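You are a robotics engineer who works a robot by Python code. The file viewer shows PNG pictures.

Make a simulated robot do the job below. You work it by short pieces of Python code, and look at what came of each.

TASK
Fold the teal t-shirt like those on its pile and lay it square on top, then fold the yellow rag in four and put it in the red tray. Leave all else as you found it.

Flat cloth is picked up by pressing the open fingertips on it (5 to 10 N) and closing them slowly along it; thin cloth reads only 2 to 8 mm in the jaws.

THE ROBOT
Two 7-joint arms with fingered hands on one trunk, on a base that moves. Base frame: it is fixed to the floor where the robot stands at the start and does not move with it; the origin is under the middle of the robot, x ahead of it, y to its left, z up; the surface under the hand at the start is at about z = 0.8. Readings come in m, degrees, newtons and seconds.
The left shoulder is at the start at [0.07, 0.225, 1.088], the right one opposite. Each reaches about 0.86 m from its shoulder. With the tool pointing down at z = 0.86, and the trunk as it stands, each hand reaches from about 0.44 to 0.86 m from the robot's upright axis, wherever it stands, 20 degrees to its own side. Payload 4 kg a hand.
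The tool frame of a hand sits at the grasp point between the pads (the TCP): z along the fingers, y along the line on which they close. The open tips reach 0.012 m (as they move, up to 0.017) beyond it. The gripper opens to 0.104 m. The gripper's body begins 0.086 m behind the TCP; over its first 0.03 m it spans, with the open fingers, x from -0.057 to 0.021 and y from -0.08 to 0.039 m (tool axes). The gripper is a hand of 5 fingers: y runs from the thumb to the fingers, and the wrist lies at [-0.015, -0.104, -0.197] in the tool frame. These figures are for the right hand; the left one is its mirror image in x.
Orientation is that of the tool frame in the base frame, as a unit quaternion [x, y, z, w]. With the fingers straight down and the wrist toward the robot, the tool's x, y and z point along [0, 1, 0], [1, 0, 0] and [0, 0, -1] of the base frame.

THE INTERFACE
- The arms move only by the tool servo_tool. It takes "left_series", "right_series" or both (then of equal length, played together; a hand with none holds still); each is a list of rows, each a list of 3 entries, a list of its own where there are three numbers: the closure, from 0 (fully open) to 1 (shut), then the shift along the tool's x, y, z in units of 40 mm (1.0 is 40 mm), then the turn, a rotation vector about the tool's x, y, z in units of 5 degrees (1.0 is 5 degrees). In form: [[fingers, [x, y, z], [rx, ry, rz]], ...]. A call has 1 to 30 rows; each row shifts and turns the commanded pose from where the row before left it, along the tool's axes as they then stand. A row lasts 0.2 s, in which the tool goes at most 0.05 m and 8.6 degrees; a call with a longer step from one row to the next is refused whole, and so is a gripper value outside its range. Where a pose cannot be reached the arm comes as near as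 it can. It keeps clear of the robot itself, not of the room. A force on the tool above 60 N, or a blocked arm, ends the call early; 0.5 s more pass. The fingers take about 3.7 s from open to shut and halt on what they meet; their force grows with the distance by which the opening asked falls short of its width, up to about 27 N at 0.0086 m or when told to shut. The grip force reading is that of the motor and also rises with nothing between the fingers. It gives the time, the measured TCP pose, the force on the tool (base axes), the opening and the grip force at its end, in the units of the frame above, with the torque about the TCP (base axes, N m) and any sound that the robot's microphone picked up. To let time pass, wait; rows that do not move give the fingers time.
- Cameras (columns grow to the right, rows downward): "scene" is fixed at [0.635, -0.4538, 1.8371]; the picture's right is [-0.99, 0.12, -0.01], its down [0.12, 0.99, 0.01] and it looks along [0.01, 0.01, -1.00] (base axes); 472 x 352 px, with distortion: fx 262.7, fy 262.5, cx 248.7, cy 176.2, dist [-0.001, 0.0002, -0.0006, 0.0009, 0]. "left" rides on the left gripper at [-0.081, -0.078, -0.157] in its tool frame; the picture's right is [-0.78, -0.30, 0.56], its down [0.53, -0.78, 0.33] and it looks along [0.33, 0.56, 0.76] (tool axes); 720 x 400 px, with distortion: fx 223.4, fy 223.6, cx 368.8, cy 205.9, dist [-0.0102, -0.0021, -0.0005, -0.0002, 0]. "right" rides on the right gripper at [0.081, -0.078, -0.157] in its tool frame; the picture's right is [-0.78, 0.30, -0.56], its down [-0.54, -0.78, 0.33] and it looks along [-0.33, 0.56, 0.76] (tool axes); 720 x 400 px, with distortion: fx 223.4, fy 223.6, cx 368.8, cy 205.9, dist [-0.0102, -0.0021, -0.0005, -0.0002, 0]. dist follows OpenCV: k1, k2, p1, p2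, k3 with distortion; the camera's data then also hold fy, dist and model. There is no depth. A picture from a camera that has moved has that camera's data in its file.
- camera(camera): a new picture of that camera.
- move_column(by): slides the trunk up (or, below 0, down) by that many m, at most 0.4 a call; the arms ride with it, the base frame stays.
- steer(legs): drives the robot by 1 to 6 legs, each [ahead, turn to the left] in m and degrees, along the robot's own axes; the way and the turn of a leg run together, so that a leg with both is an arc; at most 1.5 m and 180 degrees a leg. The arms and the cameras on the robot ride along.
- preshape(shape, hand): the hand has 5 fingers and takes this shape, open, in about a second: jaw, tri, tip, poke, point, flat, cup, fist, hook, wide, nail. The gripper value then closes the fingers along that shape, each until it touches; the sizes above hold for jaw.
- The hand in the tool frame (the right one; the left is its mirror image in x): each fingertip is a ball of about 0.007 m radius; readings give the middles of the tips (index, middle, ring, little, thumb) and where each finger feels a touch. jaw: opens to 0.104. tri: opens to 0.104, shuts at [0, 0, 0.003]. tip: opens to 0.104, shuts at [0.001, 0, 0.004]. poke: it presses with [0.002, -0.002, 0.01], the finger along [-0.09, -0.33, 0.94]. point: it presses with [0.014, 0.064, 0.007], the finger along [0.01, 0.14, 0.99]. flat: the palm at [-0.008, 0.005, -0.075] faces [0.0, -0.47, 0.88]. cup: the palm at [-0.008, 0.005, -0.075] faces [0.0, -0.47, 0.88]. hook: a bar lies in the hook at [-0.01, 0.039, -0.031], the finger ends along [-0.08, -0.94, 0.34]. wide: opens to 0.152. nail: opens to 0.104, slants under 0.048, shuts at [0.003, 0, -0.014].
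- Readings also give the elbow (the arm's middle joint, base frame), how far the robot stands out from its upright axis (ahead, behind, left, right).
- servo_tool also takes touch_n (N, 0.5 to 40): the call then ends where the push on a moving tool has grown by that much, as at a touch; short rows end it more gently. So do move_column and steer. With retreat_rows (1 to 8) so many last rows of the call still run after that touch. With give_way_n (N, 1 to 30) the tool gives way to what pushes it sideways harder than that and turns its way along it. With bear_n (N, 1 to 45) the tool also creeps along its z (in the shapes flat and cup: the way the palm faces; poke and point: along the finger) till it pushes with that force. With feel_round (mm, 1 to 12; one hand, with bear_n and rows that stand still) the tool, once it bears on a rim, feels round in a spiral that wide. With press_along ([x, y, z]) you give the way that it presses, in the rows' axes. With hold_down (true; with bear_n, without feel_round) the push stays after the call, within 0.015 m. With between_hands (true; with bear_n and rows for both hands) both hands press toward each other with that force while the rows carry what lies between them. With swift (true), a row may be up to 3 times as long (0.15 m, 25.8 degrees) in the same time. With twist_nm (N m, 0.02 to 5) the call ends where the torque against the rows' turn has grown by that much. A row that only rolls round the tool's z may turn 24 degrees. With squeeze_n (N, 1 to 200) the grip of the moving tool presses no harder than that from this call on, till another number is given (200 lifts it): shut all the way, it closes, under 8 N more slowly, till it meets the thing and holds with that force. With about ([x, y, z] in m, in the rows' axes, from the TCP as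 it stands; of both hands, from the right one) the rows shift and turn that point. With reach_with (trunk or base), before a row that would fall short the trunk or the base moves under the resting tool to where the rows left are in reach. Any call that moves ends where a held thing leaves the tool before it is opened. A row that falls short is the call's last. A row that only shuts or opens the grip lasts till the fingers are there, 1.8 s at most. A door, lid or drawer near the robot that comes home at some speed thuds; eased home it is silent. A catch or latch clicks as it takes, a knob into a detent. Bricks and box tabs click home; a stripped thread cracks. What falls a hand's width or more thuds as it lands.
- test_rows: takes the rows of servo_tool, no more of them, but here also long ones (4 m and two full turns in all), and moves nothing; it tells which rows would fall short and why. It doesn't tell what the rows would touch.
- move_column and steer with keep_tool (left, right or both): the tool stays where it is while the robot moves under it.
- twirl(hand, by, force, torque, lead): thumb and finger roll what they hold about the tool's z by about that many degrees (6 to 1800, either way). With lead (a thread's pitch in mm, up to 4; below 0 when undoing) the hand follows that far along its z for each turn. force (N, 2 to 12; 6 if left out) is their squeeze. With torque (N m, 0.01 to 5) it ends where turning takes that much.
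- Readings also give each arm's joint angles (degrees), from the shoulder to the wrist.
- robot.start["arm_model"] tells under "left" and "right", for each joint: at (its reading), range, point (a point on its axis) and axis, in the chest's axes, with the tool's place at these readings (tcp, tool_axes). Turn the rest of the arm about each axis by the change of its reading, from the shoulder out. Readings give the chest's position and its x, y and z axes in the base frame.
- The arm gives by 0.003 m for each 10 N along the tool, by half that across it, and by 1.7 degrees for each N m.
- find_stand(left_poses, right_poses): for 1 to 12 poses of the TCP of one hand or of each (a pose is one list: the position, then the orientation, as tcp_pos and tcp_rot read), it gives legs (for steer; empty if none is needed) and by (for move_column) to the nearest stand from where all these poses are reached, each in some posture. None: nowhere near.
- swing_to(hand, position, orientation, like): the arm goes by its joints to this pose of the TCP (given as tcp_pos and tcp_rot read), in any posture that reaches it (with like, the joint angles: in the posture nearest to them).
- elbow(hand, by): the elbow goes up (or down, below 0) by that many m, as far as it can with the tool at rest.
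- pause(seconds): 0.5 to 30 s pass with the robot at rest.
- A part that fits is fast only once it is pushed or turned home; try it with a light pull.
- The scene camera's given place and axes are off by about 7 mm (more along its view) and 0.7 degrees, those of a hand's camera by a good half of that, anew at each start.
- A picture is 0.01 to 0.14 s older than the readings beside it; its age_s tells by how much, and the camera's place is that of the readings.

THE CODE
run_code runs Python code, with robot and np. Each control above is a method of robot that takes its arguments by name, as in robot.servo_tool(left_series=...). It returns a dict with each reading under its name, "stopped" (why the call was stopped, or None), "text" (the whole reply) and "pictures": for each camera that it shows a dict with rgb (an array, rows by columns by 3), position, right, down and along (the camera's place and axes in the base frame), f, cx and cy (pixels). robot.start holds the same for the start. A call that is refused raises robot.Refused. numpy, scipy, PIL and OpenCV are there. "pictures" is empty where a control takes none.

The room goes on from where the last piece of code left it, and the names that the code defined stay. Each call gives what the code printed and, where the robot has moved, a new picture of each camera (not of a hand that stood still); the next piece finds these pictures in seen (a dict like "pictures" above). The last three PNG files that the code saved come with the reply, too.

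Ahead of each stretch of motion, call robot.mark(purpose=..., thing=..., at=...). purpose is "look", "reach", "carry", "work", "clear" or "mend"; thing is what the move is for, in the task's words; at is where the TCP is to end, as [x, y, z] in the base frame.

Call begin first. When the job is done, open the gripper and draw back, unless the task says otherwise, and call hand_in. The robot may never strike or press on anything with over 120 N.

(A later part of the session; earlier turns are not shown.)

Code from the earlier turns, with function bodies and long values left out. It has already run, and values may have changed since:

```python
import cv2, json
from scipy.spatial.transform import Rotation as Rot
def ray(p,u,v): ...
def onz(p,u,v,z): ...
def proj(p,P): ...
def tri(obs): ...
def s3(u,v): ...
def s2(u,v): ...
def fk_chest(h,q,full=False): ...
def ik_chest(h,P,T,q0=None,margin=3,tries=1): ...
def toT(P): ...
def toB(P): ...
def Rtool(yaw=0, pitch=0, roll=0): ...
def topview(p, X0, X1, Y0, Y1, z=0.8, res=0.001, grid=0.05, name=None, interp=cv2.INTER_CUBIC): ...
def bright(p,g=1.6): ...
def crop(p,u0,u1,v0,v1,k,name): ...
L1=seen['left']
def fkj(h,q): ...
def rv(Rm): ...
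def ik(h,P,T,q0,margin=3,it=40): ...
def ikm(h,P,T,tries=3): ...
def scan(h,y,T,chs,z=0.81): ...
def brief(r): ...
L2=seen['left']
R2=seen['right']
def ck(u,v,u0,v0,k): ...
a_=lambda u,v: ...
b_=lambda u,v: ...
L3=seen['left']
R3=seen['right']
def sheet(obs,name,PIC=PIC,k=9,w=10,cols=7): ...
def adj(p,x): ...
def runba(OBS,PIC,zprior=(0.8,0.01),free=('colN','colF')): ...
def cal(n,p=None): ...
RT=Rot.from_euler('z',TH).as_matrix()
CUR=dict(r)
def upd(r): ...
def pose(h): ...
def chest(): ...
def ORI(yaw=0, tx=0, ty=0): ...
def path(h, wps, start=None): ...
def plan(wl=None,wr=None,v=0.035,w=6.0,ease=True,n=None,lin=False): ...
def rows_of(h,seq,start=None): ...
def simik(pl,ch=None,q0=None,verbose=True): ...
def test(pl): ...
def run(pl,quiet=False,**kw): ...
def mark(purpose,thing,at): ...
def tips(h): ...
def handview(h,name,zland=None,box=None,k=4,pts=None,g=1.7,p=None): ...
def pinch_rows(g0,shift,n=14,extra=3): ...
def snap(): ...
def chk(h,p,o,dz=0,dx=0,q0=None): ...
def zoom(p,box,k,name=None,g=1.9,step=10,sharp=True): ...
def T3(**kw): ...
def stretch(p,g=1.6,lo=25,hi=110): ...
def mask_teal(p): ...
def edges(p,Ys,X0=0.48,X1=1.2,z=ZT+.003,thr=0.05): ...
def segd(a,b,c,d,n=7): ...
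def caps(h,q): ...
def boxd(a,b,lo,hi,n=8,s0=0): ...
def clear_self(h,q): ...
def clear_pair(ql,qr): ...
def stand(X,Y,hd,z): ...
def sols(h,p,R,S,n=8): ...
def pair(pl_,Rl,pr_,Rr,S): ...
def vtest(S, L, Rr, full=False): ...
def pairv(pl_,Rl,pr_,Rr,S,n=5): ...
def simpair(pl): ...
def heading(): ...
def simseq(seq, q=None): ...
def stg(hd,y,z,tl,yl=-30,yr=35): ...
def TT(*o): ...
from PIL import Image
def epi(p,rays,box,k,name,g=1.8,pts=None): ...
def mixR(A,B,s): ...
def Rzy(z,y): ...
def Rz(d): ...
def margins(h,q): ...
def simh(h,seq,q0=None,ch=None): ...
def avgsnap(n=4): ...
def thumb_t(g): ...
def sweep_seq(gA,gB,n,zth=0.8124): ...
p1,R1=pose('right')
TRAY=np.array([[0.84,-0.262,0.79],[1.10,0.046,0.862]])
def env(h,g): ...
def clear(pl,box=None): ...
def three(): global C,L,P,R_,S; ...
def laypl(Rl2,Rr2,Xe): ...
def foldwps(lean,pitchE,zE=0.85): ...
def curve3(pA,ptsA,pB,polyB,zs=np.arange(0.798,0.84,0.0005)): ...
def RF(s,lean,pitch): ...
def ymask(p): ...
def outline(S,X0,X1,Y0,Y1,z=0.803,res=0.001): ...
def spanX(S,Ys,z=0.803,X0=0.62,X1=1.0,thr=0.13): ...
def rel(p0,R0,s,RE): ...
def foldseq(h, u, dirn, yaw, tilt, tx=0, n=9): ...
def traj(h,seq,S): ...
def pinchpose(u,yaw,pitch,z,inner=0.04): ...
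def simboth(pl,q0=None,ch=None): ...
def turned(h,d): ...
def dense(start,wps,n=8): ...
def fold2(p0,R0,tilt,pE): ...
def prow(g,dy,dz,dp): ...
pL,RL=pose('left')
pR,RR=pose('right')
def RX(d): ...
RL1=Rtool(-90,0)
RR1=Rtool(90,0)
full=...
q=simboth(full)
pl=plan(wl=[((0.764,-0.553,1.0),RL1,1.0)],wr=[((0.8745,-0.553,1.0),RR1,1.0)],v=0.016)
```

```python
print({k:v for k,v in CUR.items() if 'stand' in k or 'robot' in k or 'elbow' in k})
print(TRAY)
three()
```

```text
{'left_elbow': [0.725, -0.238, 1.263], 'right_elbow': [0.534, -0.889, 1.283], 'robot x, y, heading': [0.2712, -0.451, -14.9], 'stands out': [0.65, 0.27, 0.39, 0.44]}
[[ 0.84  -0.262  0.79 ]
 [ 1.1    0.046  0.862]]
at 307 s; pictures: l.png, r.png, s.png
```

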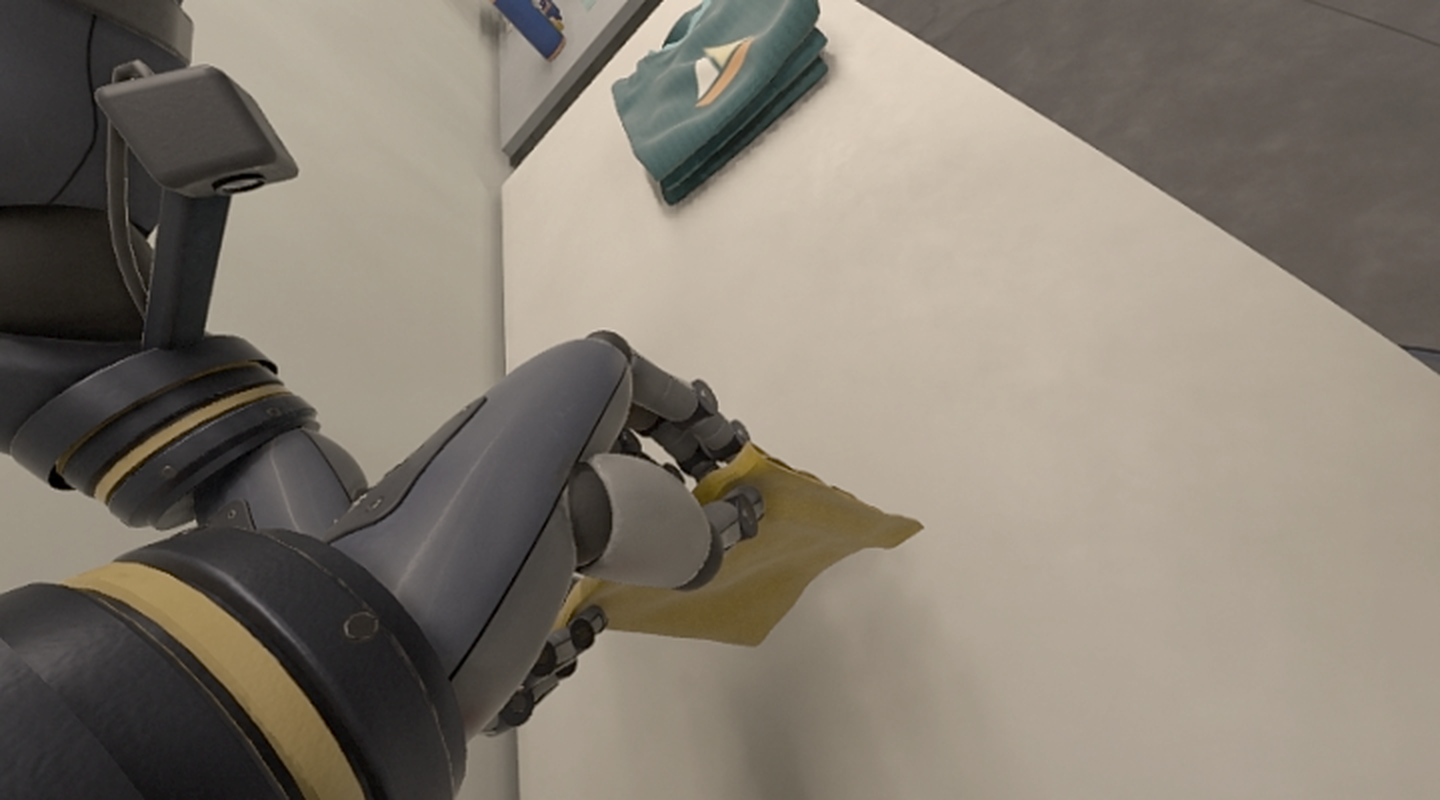

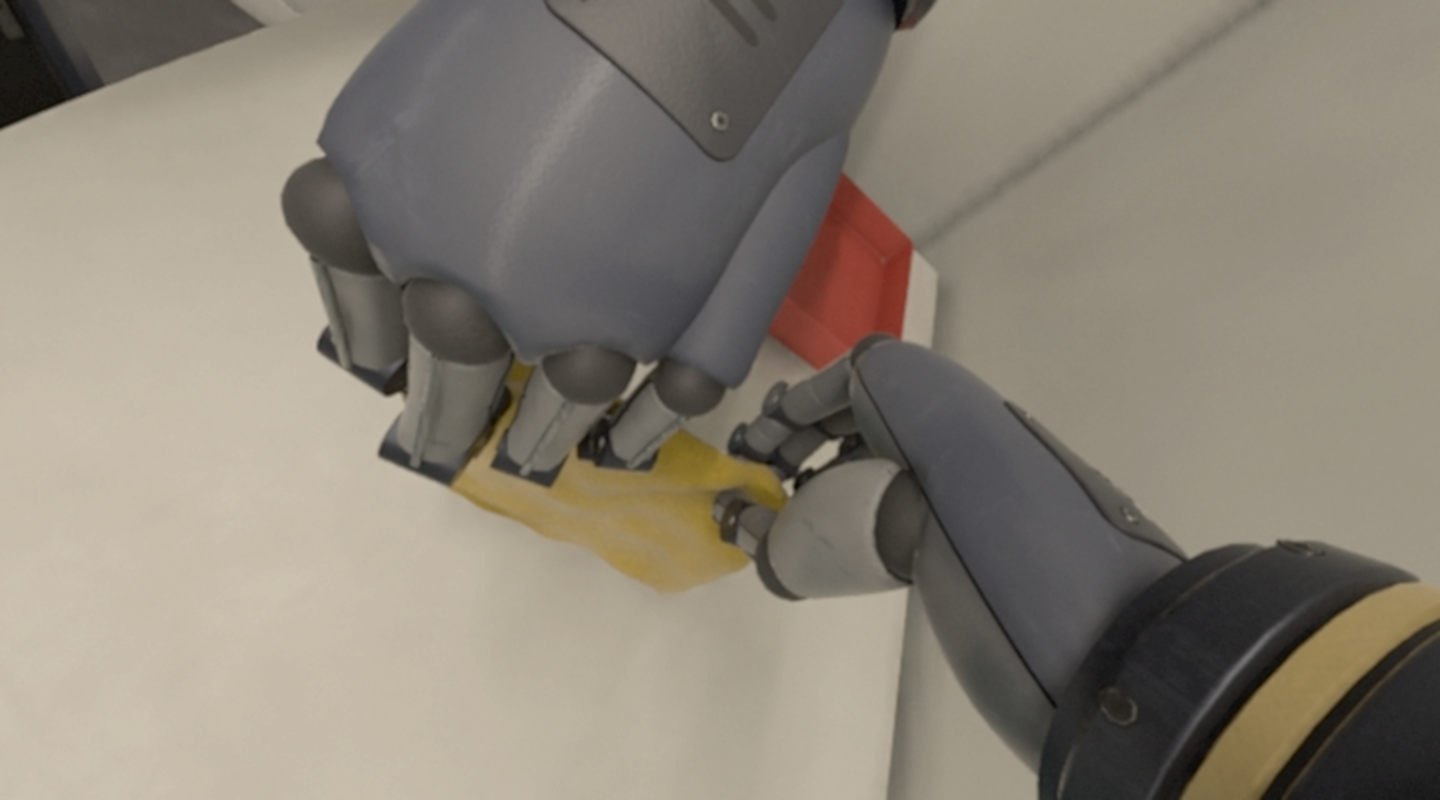

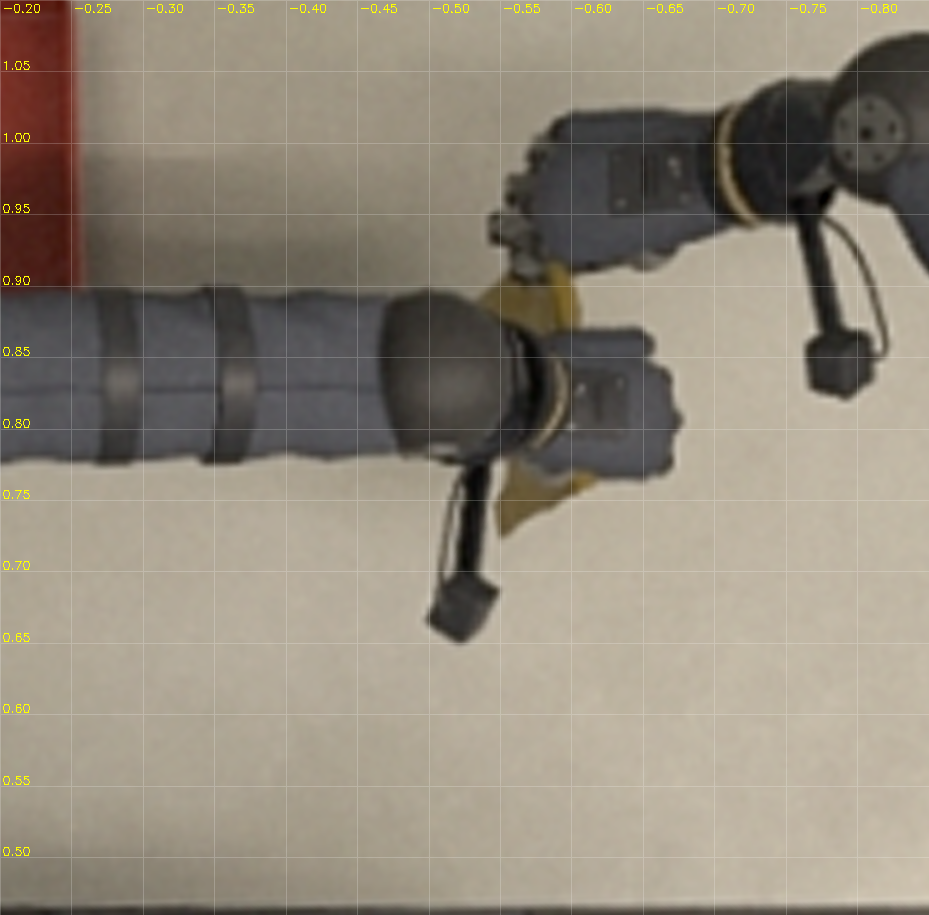

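```python
P=avgsnap(4);C={c:cal(c,P[c]) for c in P};L=C['left'];R_=C['right'];S=C['scene']
P_spine=C
zoom(L,(270,200,480,340),6,'l.png',g=2.0)
zoom(R_,(210,170,410,310),6,'r.png',g=1.6)
zoom(S,(180,90,260,150),14,'s.png',g=1.6,step=5)
```

```text
Traceback (most recent call last):
  File "code149", line 3, in <module>
    zoom(L,(270,200,480,340),6,'l.png',g=2.0)
    ~~~~^^^^^^^^^^^^^^^^^^^^^^^^^^^^^^^^^^^^^
  File "code27", line 3, in zoom
    lo,hi=np.percentile(im,0.5),np.percentile(im,99.7);im=np.clip((im-lo)/(hi-lo)*235+10,0,255).astype(np.uint8)
          ~~~~~~~~~~~~~^^^^^^^^
IndexError: index -1 is out of bounds for axis 0 with size 0
at 307 s; pictures: none, as the robot has not moved
```

```python
zoom(L,(270,480,200,340),6,'l.png',g=2.0)
zoom(R_,(210,410,170,310),6,'r.png',g=1.6)
zoom(S,(180,260,90,150),14,'s.png',g=1.6,step=5);
```

```text
at 307 s; pictures: l.png, r.png, s.png
```

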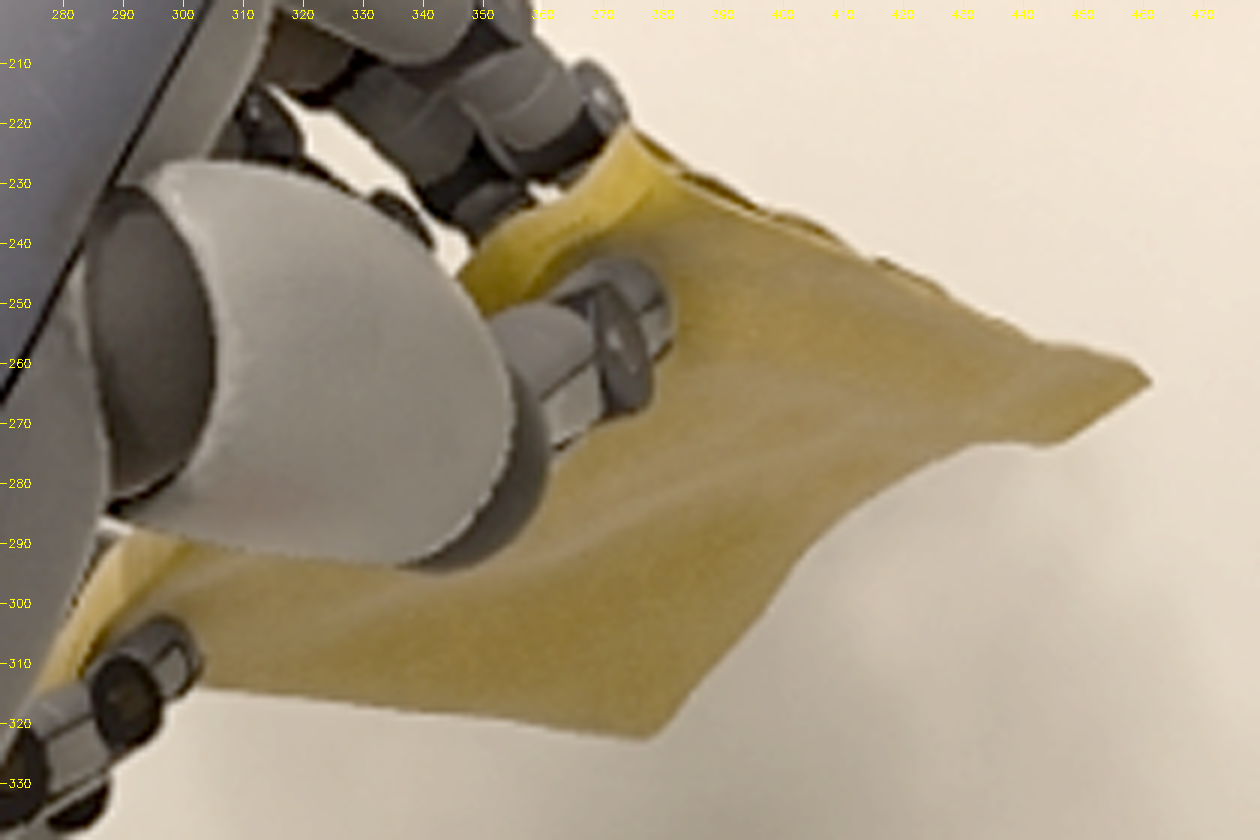

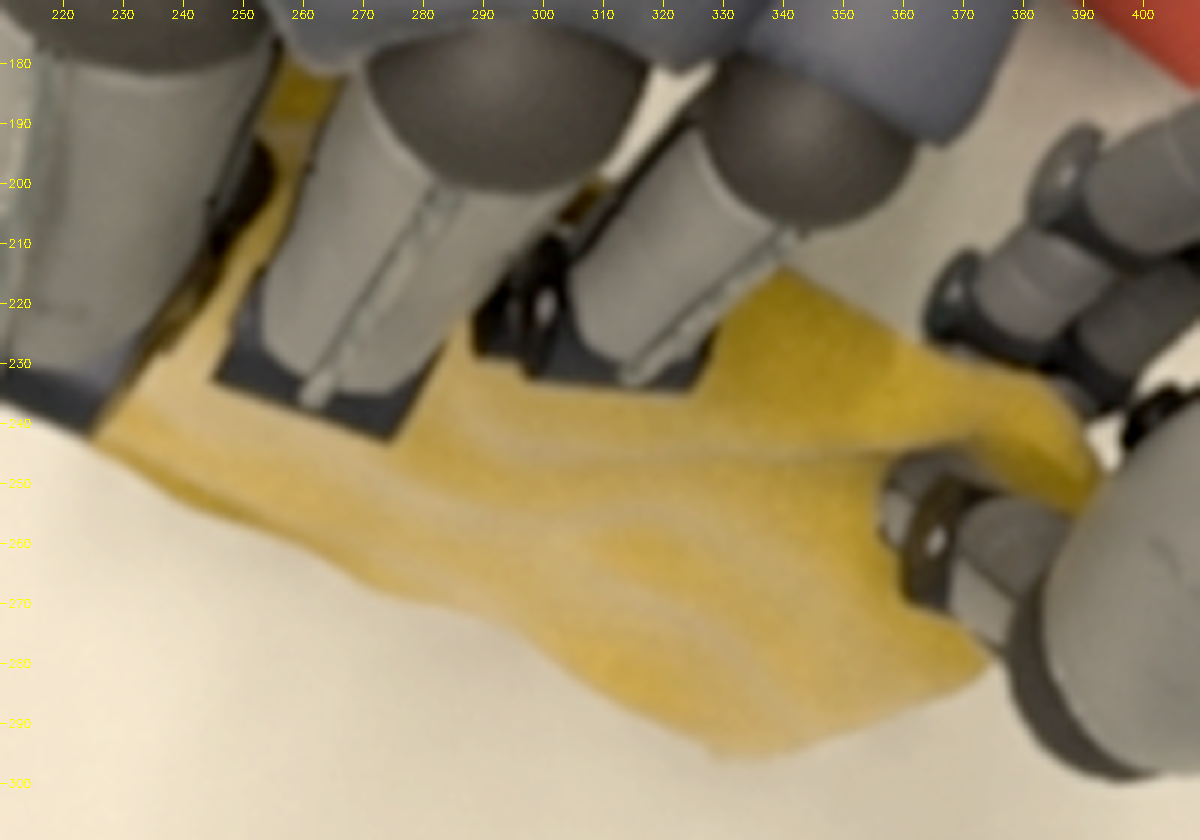

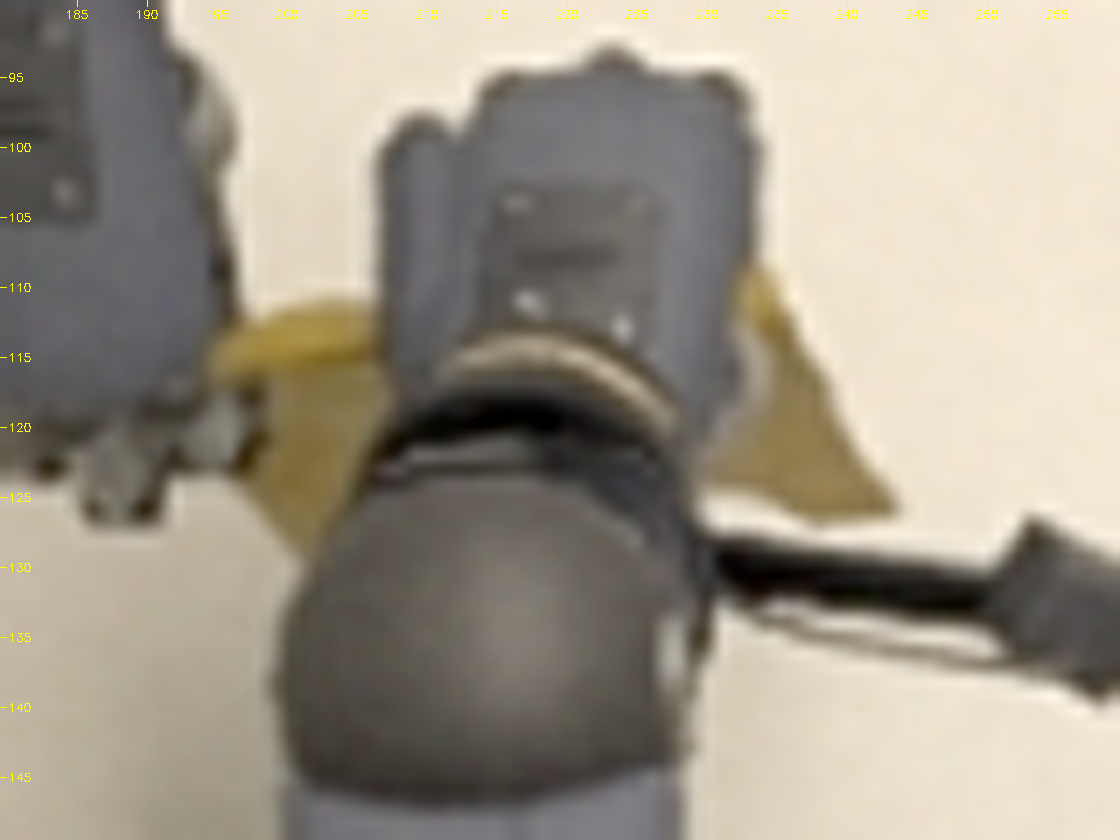

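```python
print('near corner',TT((L,461.5,263),(S,243.6,126)))
print('near corner 2',TT((L,445,274),(S,238,126.5)))
print('far corner',TT((L,378,323),(S,202,131)))
print('spine near',TT((L,374,220),(S,234,108.5)))
def onY(p,u,v,Y):
    o,d=ray(p,u,v);o=toT(o);d=RT.T@d;return o+d*(Y-o[1])/d[1]
def onX(p,u,v,X):
    o,d=ray(p,u,v);o=toT(o);d=RT.T@d;return o+d*(X-o[0])/d[0]
for X in (0.88,0.89,0.90): print('L far',X,onX(L,378,323,X).round(3),' R far',onX(R_,332,296,X).round(3))
for Y in (-0.53,-0.55,-0.57):
    print(Y,[onY(R_,u,v,Y).round(3) for u,v in ((332,296),(295,274),(272,268),(247,256),(224,243),(374,281))])
print(toT(R_['position']),toT(L['position']))
for h in ('left','right'): print(tips(h))
```

```text
near corner (array([ 0.7236, -0.5427,  0.8362]), array([0.0023, 0.0023]))
near corner 2 (array([ 0.742 , -0.5325,  0.8766]), array([0.0032, 0.0032]))
far corner (array([ 0.8814, -0.5207,  0.8265]), array([0.0038, 0.0038]))
spine near (array([ 0.7482, -0.5688,  1.0051]), array([0.0004, 0.0004]))
L far 0.88 [ 0.88  -0.517  0.828]  R far [ 0.88  -0.589  0.951]
L far 0.89 [ 0.89  -0.519  0.811]  R far [ 0.89  -0.584  0.928]
L far 0.9 [ 0.9   -0.521  0.794]  R far [ 0.9   -0.579  0.904]
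-0.53 [array([ 1.005, -0.53 ,  0.656]), array([ 0.899, -0.53 ,  0.689]), array([ 0.86 , -0.53 ,  0.644]), array([ 0.806, -0.53 ,  0.641]), array([ 0.758, -0.53 ,  0.655]), array([ 0.965, -0.53 ,  0.875])]
-0.55 [array([ 0.962, -0.55 ,  0.757]), array([ 0.878, -0.55 ,  0.783]), array([ 0.847, -0.55 ,  0.747]), array([ 0.803, -0.55 ,  0.745]), array([ 0.765, -0.55 ,  0.756]), array([ 0.931, -0.55 ,  0.931])]
-0.57 [array([ 0.92 , -0.57 ,  0.858]), array([ 0.857, -0.57 ,  0.877]), array([ 0.833, -0.57 ,  0.85 ]), array([ 0.801, -0.57 ,  0.849]), array([ 0.772, -0.57 ,  0.857]), array([ 0.896, -0.57 ,  0.988])]
[ 0.7941 -0.6288  1.1541] [ 0.6826 -0.4747  1.1591]
[[ 0.7575 -0.5652  0.9957]
 [ 0.7749 -0.5655  0.9961]
 [ 0.7924 -0.5617  0.9989]
 [ 0.8075 -0.5628  1.0116]
 [ 0.7629 -0.5503  0.9991]]
[[ 0.8678 -0.5386  0.9962]
 [ 0.886  -0.5407  0.9965]
 [ 0.9022 -0.5447  0.9993]
 [ 0.918  -0.5417  1.0117]
 [ 0.8728 -0.5543  0.9997]]
at 307 s; pictures: none, as the robot has not moved
```

```python
def layW(d,tl,tr,XL=0.898,roll=0,psi=0,y0=None,y1=None):
    # d=+1: moving +Y
    y0=(-0.215 if d>0 else 0.0) if y0 is None else y0; y1=(-0.09 if d>0 else -0.125) if y1 is None else y1
    out={}
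    Ry=Rot.from_euler('y',-roll,degrees=True).as_matrix()
    for h,X,R0_,t_ in (('left',XL,RL1,tl),('right',XL+0.11,RR1,tr)):
        W=[]
        for f,z,k in ((0,1.04,0),(0,0.975,0),(0.45,0.93,0.35),(0.8,0.875,0.75),(1,0.838,1)):
            p=np.array([X,y0+(y1-y0)*f,z]);c=np.array([XL+0.055,(y0+y1)/2,0]);p=c+Rz(psi)@(p-c)
            W.append((p,Rz(psi)@Ry@RX(-d*t_*k)@R0_,1.0))
        out[h]=W
    return out
def evalstand(St,W,q0):
    cp,cR=St;res={};Q={}
    for h in W:
        q=np.array(q0[h],float);em=0;qs=[];ext=0;elb=[]
        for p,R,g in W[h]:
            q,e,pts=ik(h,cR.T@(p-cp),cR.T@R,q,margin=3,it=60);em=max(em,e);qs.append(q);ext=max(ext,np.linalg.norm(pts[5]-pts[1]));elb.append(cR@pts[3]+cp)
        Q[h]=qs;res[h]=(em,ext,min(clear_self(h,x) for x in qs),min(margins(h,x) for x in qs),max(e[1] for e in elb),min(e[2] for e in elb))
    return res,min(clear_pair(a,b) for a,b in zip(Q['left'],Q['right'])),Q
q0={h:CUR[h+'_joint angles'] for h in ('left','right')}
for d,tl_,tr_ in ((1,32,22),(-1,22,32)):
    W=layW(d,tl_,tr_);rs=[]
    for by in (-0.3,-0.25,-0.2,-0.15,-0.1,-0.05):
        for hd in (0,6,12,18,24):
            for cz in (1.1,1.16,1.22):
                res,cp_,Q=evalstand(stand(0.35,by,hd,cz),W,q0)
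                rs.append((max(res['left'][1],res['right'][1])+max(res['left'][0],res['right'][0]),by,hd,cz,np.round(res['left'],3),np.round(res['right'],3),round(cp_,3)))
    rs.sort(key=lambda x:x[0]);print('dir',d)
    for x in rs[:10]: print(round(x[0],3),*x[1:])
```

```text
dir 1
0.6 -0.1 12 1.16 [ 0.     0.599  0.042 10.621  0.245  1.007] [ 0.     0.598  0.091 15.65  -0.286  1.181] 0.026
0.604 -0.15 18 1.16 [0.    0.604 0.038 8.721 0.199 1.016] [ 0.     0.592  0.096 13.982 -0.304  1.188] 0.027
0.607 -0.2 18 1.1 [ 0.     0.6    0.048 14.809  0.189  0.986] [ 0.     0.606  0.082 16.024 -0.316  1.147] 0.027
0.608 -0.05 6 1.16 [ 0.     0.599  0.044 11.728  0.285  1.001] [ 0.     0.608  0.085 17.491 -0.262  1.171] 0.026
0.609 -0.15 12 1.1 [ 0.     0.592  0.054 17.525  0.242  0.979] [ 0.     0.609  0.078 17.443 -0.299  1.143] 0.026
0.61 -0.05 6 1.1 [0.    0.609 0.037 9.632 0.302 0.971] [ 0.     0.601  0.087 18.593 -0.271  1.148] 0.026
0.61 -0.1 12 1.1 [0.    0.61  0.035 8.497 0.264 0.974] [ 0.     0.591  0.092 16.837 -0.295  1.157] 0.026
0.612 -0.1 12 1.22 [ 0.     0.606  0.044 11.076  0.223  1.044] [ 0.     0.611  0.086 15.131 -0.271  1.197] 0.026
0.614 -0.2 18 1.16 [ 0.     0.608  0.054 16.669  0.175  1.022] [ 0.     0.613  0.08  14.979 -0.306  1.169] 0.026
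0.615 -0.15 18 1.1 [0.    0.615 0.031 6.4   0.217 0.98 ] [ 0.     0.585  0.097 15.171 -0.314  1.163] 0.026
dir -1
0.599 -0.1 12 1.16 [ 0.     0.599  0.042 10.09   0.289  1.14 ] [ 0.     0.598  0.091 28.348 -0.3    1.068] 0.026
0.603 -0.15 18 1.1 [0.    0.598 0.042 9.774 0.241 1.111] [ 0.     0.603  0.09  27.217 -0.311  1.046] 0.026
0.605 -0.15 18 1.16 [0.    0.605 0.038 8.185 0.245 1.137] [ 0.     0.592  0.096 26.346 -0.321  1.07 ] 0.026
0.609 -0.1 12 1.1 [ 0.     0.592  0.045 11.626  0.286  1.115] [ 0.     0.608  0.085 29.24  -0.289  1.043] 0.026
0.611 -0.2 24 1.1 [0.    0.611 0.036 6.876 0.184 1.106] [ 0.     0.601  0.095 25.213 -0.328  1.047] 0.026
0.611 -0.2 18 1.22 [ 0.     0.604  0.048 13.465  0.217  1.163] [ 0.     0.611  0.083 27.009 -0.317  1.086] 0.026
0.614 -0.05 12 1.1 [0.    0.614 0.028 3.    0.304 1.08 ] [ 0.     0.594  0.1   28.523 -0.285  1.048] 0.026
0.614 -0.1 18 1.1 [0.003 0.611 0.027 3.    0.265 1.074] [ 0.     0.585  0.105 26.292 -0.31   1.053] 0.026
0.614 -0.2 18 1.16 [ 0.     0.591  0.054 15.967  0.217  1.14 ] [ 0.     0.614  0.079 27.339 -0.317  1.063] 0.026
0.614 -0.2 24 1.16 [0.    0.614 0.032 5.155 0.189 1.131] [ 0.     0.59   0.1   24.388 -0.335  1.07 ] 0.026
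at 307 s; pictures: none, as the robot has not moved
```

```python
ims=[]
for nm,p in (('L0',robot.start['pictures']['left']),('R0',robot.start['pictures']['right']),('L1',L1),('R1',R1),('L2',L2),('R2',R2),('L3',L3),('R3',R3)):
    try:
        im=bright(p,2.0)['rgb'].copy();cv2.putText(im,nm,(5,20),0,0.7,(255,255,0),2);ims.append(im)
    except Exception as e: print(nm,e)
Image.fromarray(np.vstack([np.hstack(ims[i:i+2]) for i in range(0,len(ims)-1,2)])).save('a.png')
Image.fromarray(bright(S,2.6)['rgb']).resize((1416,1056),Image.LANCZOS).save('b.png')
Image.fromarray(bright(robot.start['pictures']['scene'],2.6)['rgb']).resize((1416,1056),Image.LANCZOS).save('c.png')
print(robot.start['text'][:1500])
```

```text
R1 dictionary update sequence element #0 has length 3; 2 is required
t: 0.0
left_tcp_pos: [0.616, -0.0073, 1.0422]
left_tcp_rot: [0.707, 0.707, -0.001, -0.001]
left_ft_force: [0.0, 0.0, 0.0]
left_moment: [0.0, 0.0, 0.0]
left_grip_width: 0.1037
left_grasp_force: 0.1
left_shape: jaw
left_fingertips: [[-0.0058, 0.0583, 0.003], [0.0107, 0.0589, 0.0035], [0.0283, 0.0603, -0.0002], [0.0428, 0.0578, -0.0187], [0.0003, -0.0599, 0.0019]]
left_joint angles: [83.6, 4.9, -51.6, 80.3, 39.3, -106.6, 52.0]
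left_elbow: [0.399, 0.238, 1.064]
right_tcp_pos: [0.3941, -0.3062, 0.9336]
right_tcp_rot: [0.708, 0.706, -0.001, -0.001]
right_ft_force: [0.0, 0.0, 0.0]
right_moment: [0.0, 0.0, 0.0]
right_grip_width: 0.1037
right_grasp_force: 0.1
right_shape: jaw
right_fingertips: [[0.0058, 0.0584, 0.003], [-0.011, 0.0586, 0.0046], [-0.0287, 0.0586, -0.0005], [-0.0436, 0.0566, -0.0189], [0.0001, -0.0595, 0.0018]]
right_joint angles: [9.1, 100.7, -2.6, 142.7, 70.3, -64.1, 59.7]
right_elbow: [0.08, -0.549, 1.151]
trunk travel left (down, up): [-0.583, 0.357]
robot x, y, heading: [-0.0001, 0.0021, 0.1]
stands out: [0.69, 0.27, 0.31, 0.62]
chest position: [0.0002, -0.0002, 1.0877]
chest axes: [[1.0, 0.0, -0.0002], [0.0, 1.0, 0.0001], [0.0002, -0.0001, 1.0]]
at 307 s; pictures: a.png, b.png, c.png
```

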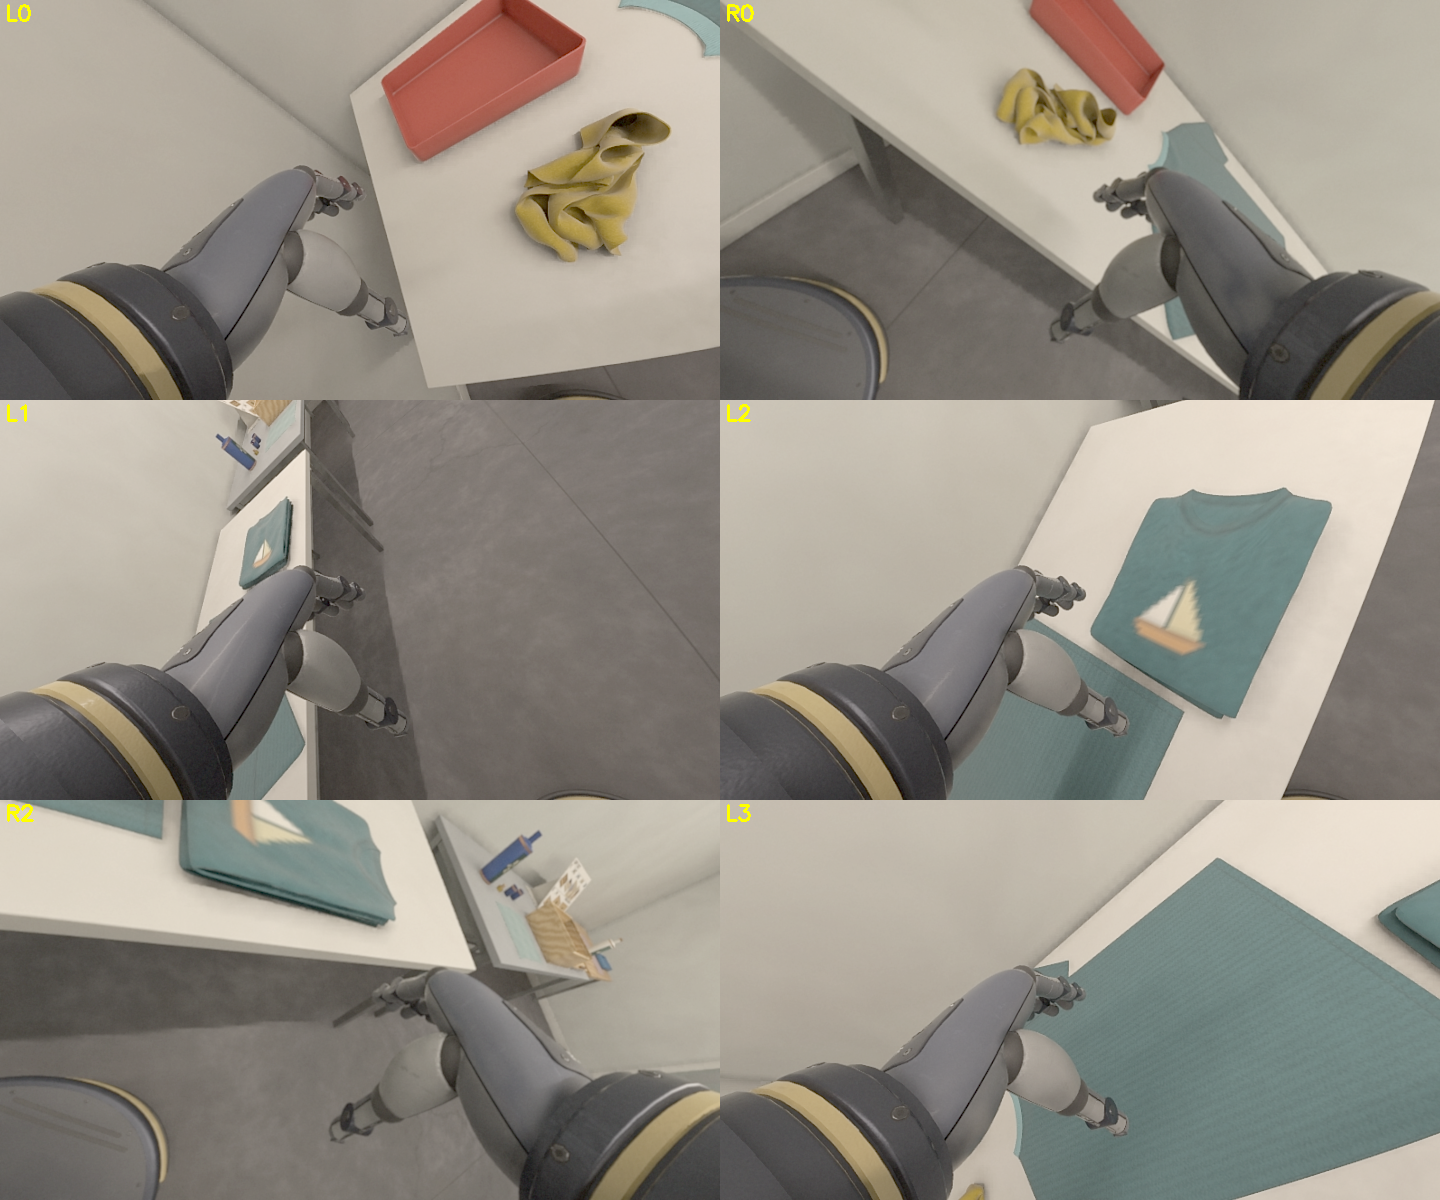

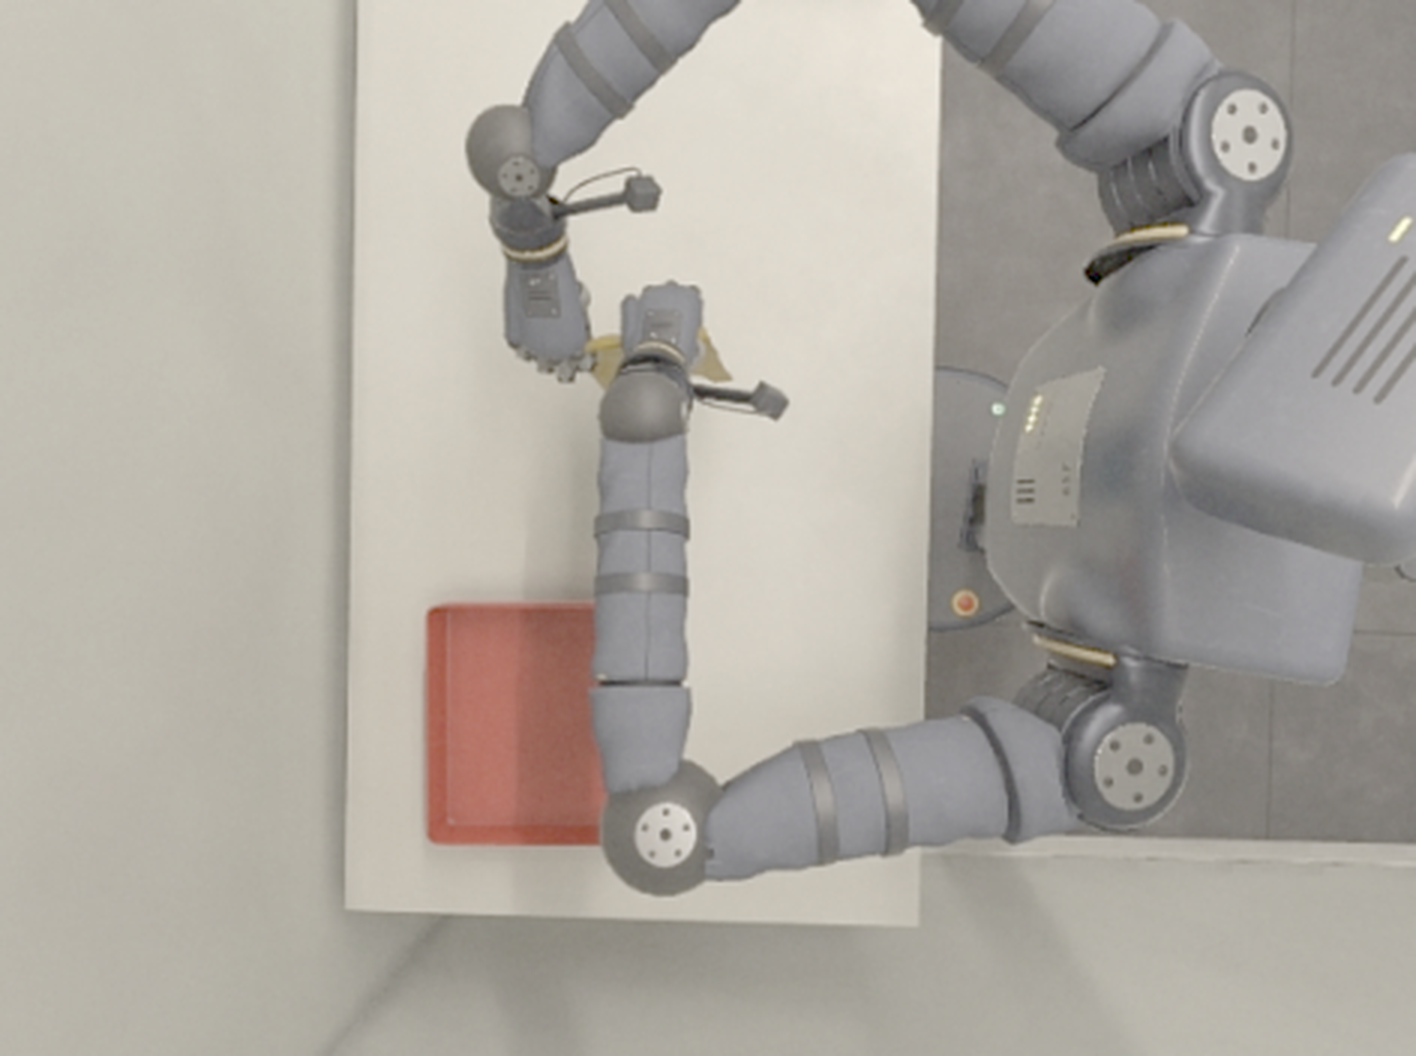

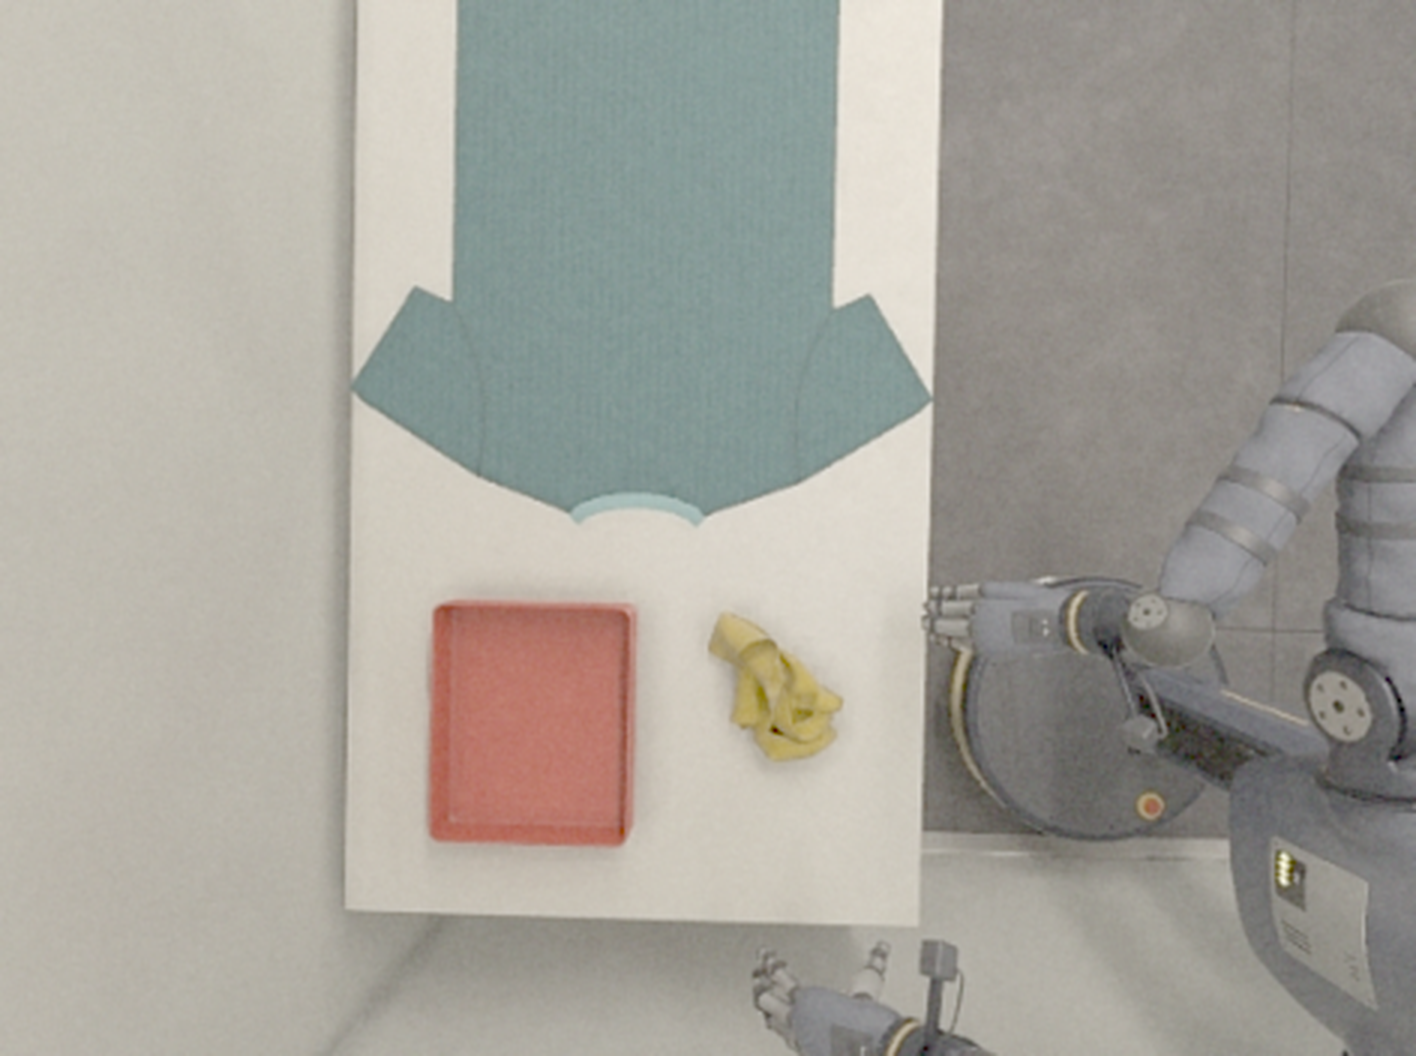

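```python
Rs0=cal('right',robot.start['pictures']['right']);Ss0=cal('scene',robot.start['pictures']['scene']);Ls0=cal('left',robot.start['pictures']['left'])
zoom(Rs0,(100,230,90,250),6,'a.png',g=3.0)
print('leg',[toT(onz(Rs0,u,v,0.0)).round(3) for u,v in ((172,221),(182,217))])
zoom(Ss0,(135,220,192,290),11,'b.png',g=1.6,step=5)
zoom(Ls0,(370,600,0,170),5,'c.png',g=1.6,step=10)
print(toT(S['position']))
```

```text
leg [array([0.511, 0.112, 0.   ]), array([0.542, 0.1  , 0.   ])]
[ 0.6859 -0.3696  1.8288]
at 307 s; pictures: a.png, b.png, c.png
```

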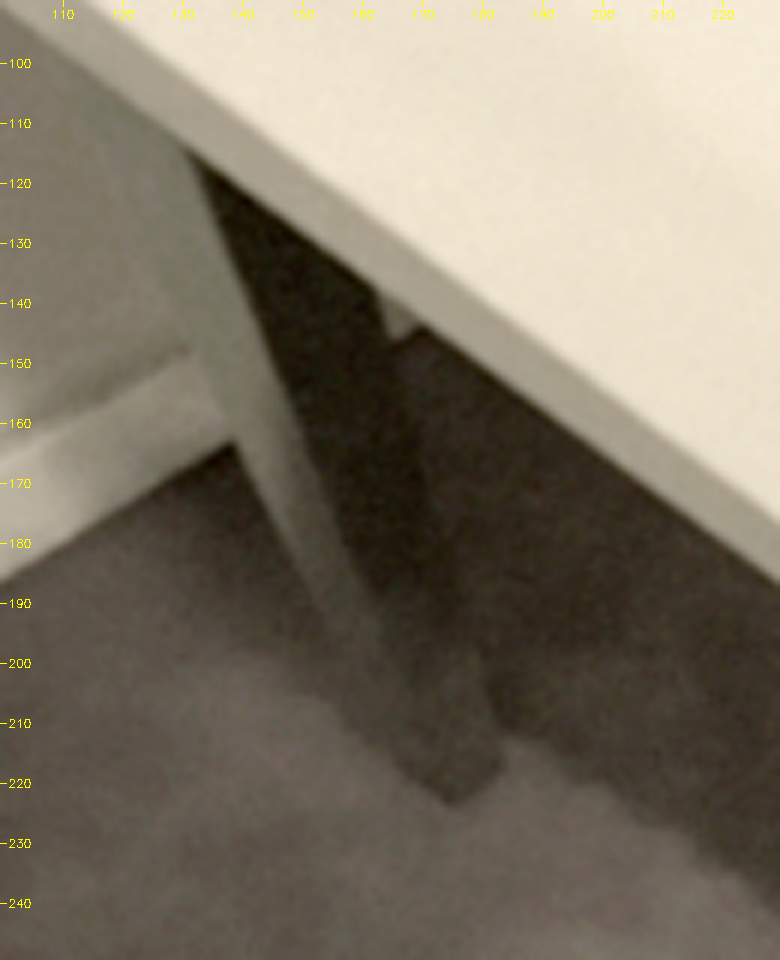

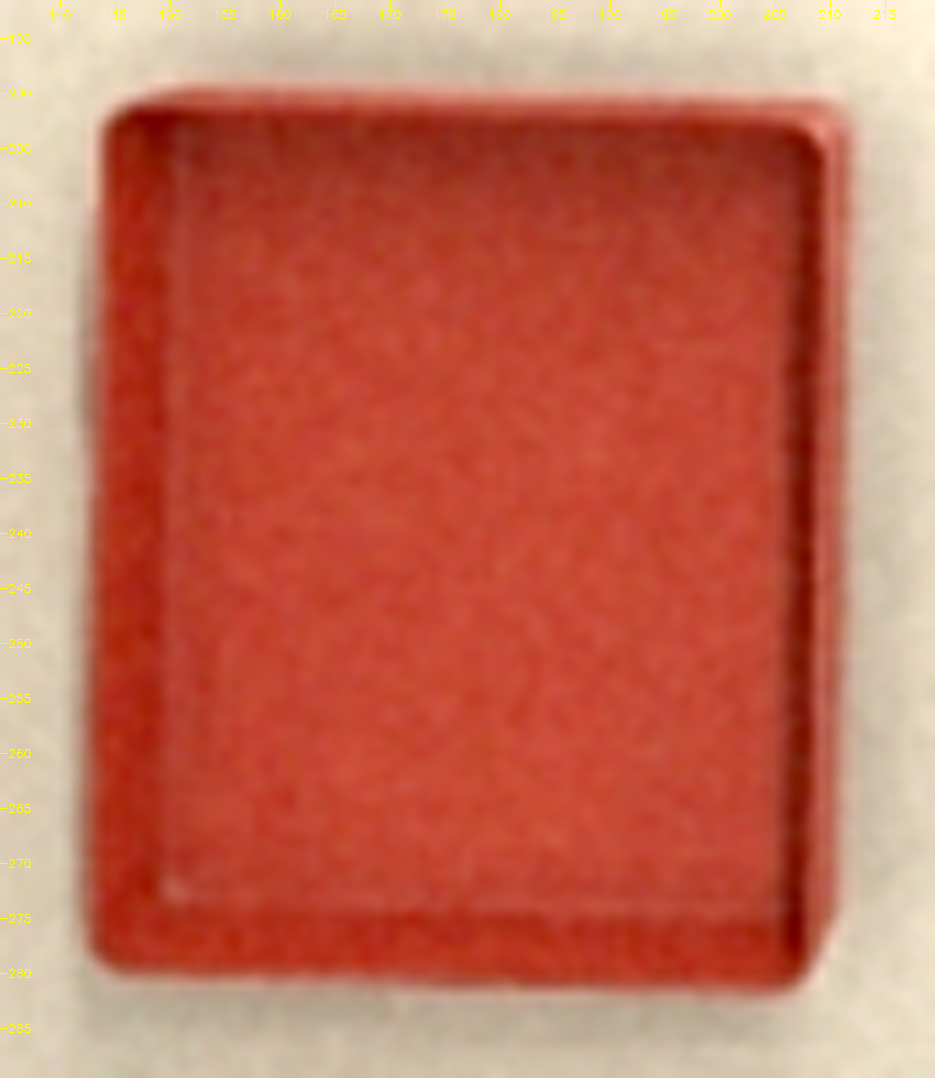

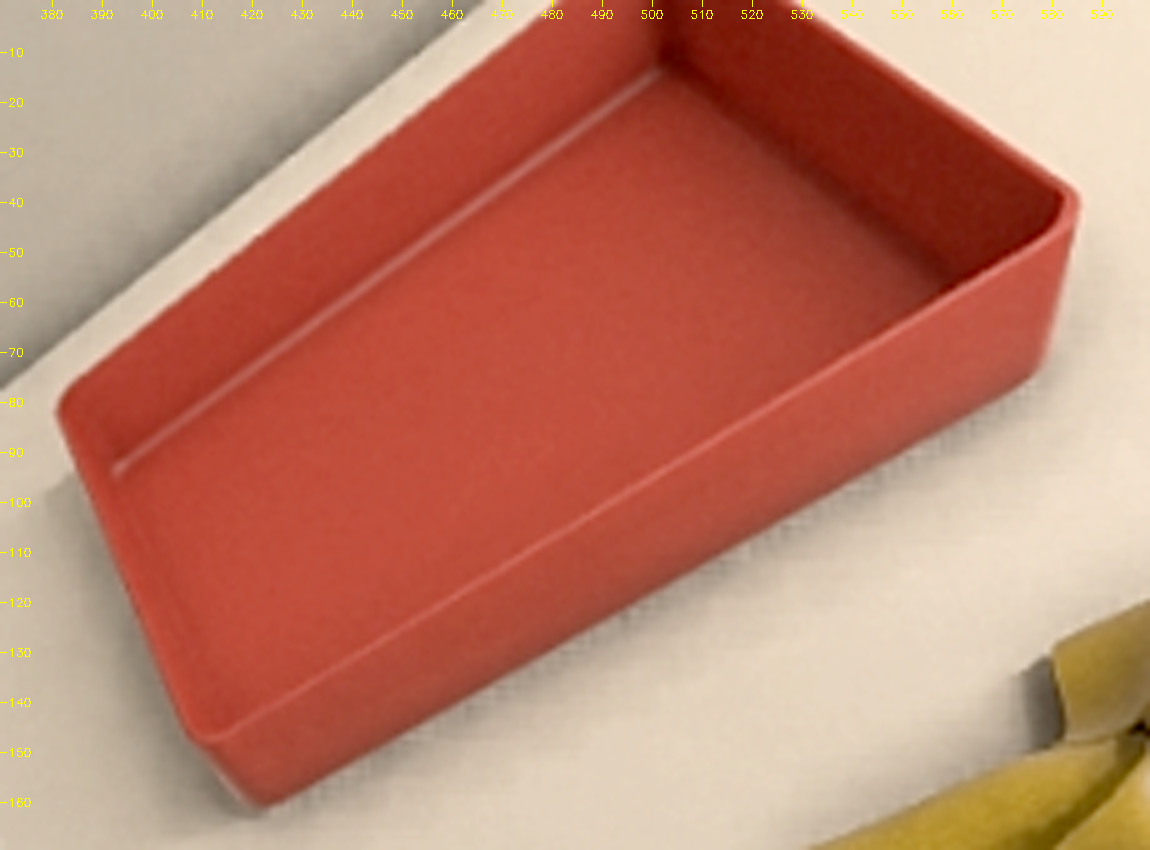

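```python
print('leg corners',[toT(onz(Rs0,u,v,0.0)).round(3) for u,v in ((174.5,223.5),(183.5,216))])
print('floor far-left',TT((Ss0,149.7,273.3),(Ls0,392.5,94)))
print('floor far-right L',toT(onz(Ls0,503,12,0.804)))
print('rim near-left',TT((Ss0,207.3,281.3),(Ls0,411,147.5)))
print('rim near-right',TT((Ss0,209.8,203),(Ls0,584.5,40)))
print('rim far-left',TT((Ss0,143.3,279),(Ls0,381.5,80.5)))
print('foot near-left',toT(onz(Ls0,421,162,0.8)),'near-right',toT(onz(Ls0,577.5,74,0.8)))
zoom(S,(135,220,192,290),11,'b.png',g=1.6,step=5)
zoom(R_,(370,470,70,200),8,'c.png',g=1.6,step=10);
```

```text
leg corners [array([0.509, 0.1  , 0.   ]), array([0.548, 0.1  , 0.   ])]
floor far-left (array([1.0801, 0.0341, 0.8099]), array([0.0003, 0.0003]))
floor far-right L [ 1.0908 -0.2538  0.804 ]
rim near-left (array([0.844 , 0.0364, 0.8601]), array([0.0018, 0.0018]))
rim near-right (array([ 0.8415, -0.2533,  0.8651]), array([0.0017, 0.0017]))
rim far-left (array([1.086 , 0.0383, 0.8567]), array([0.0003, 0.0003]))
foot near-left [0.8452 0.0371 0.8   ] near-right [ 0.8445 -0.2533  0.8   ]
at 307 s; pictures: b.png, c.png
```

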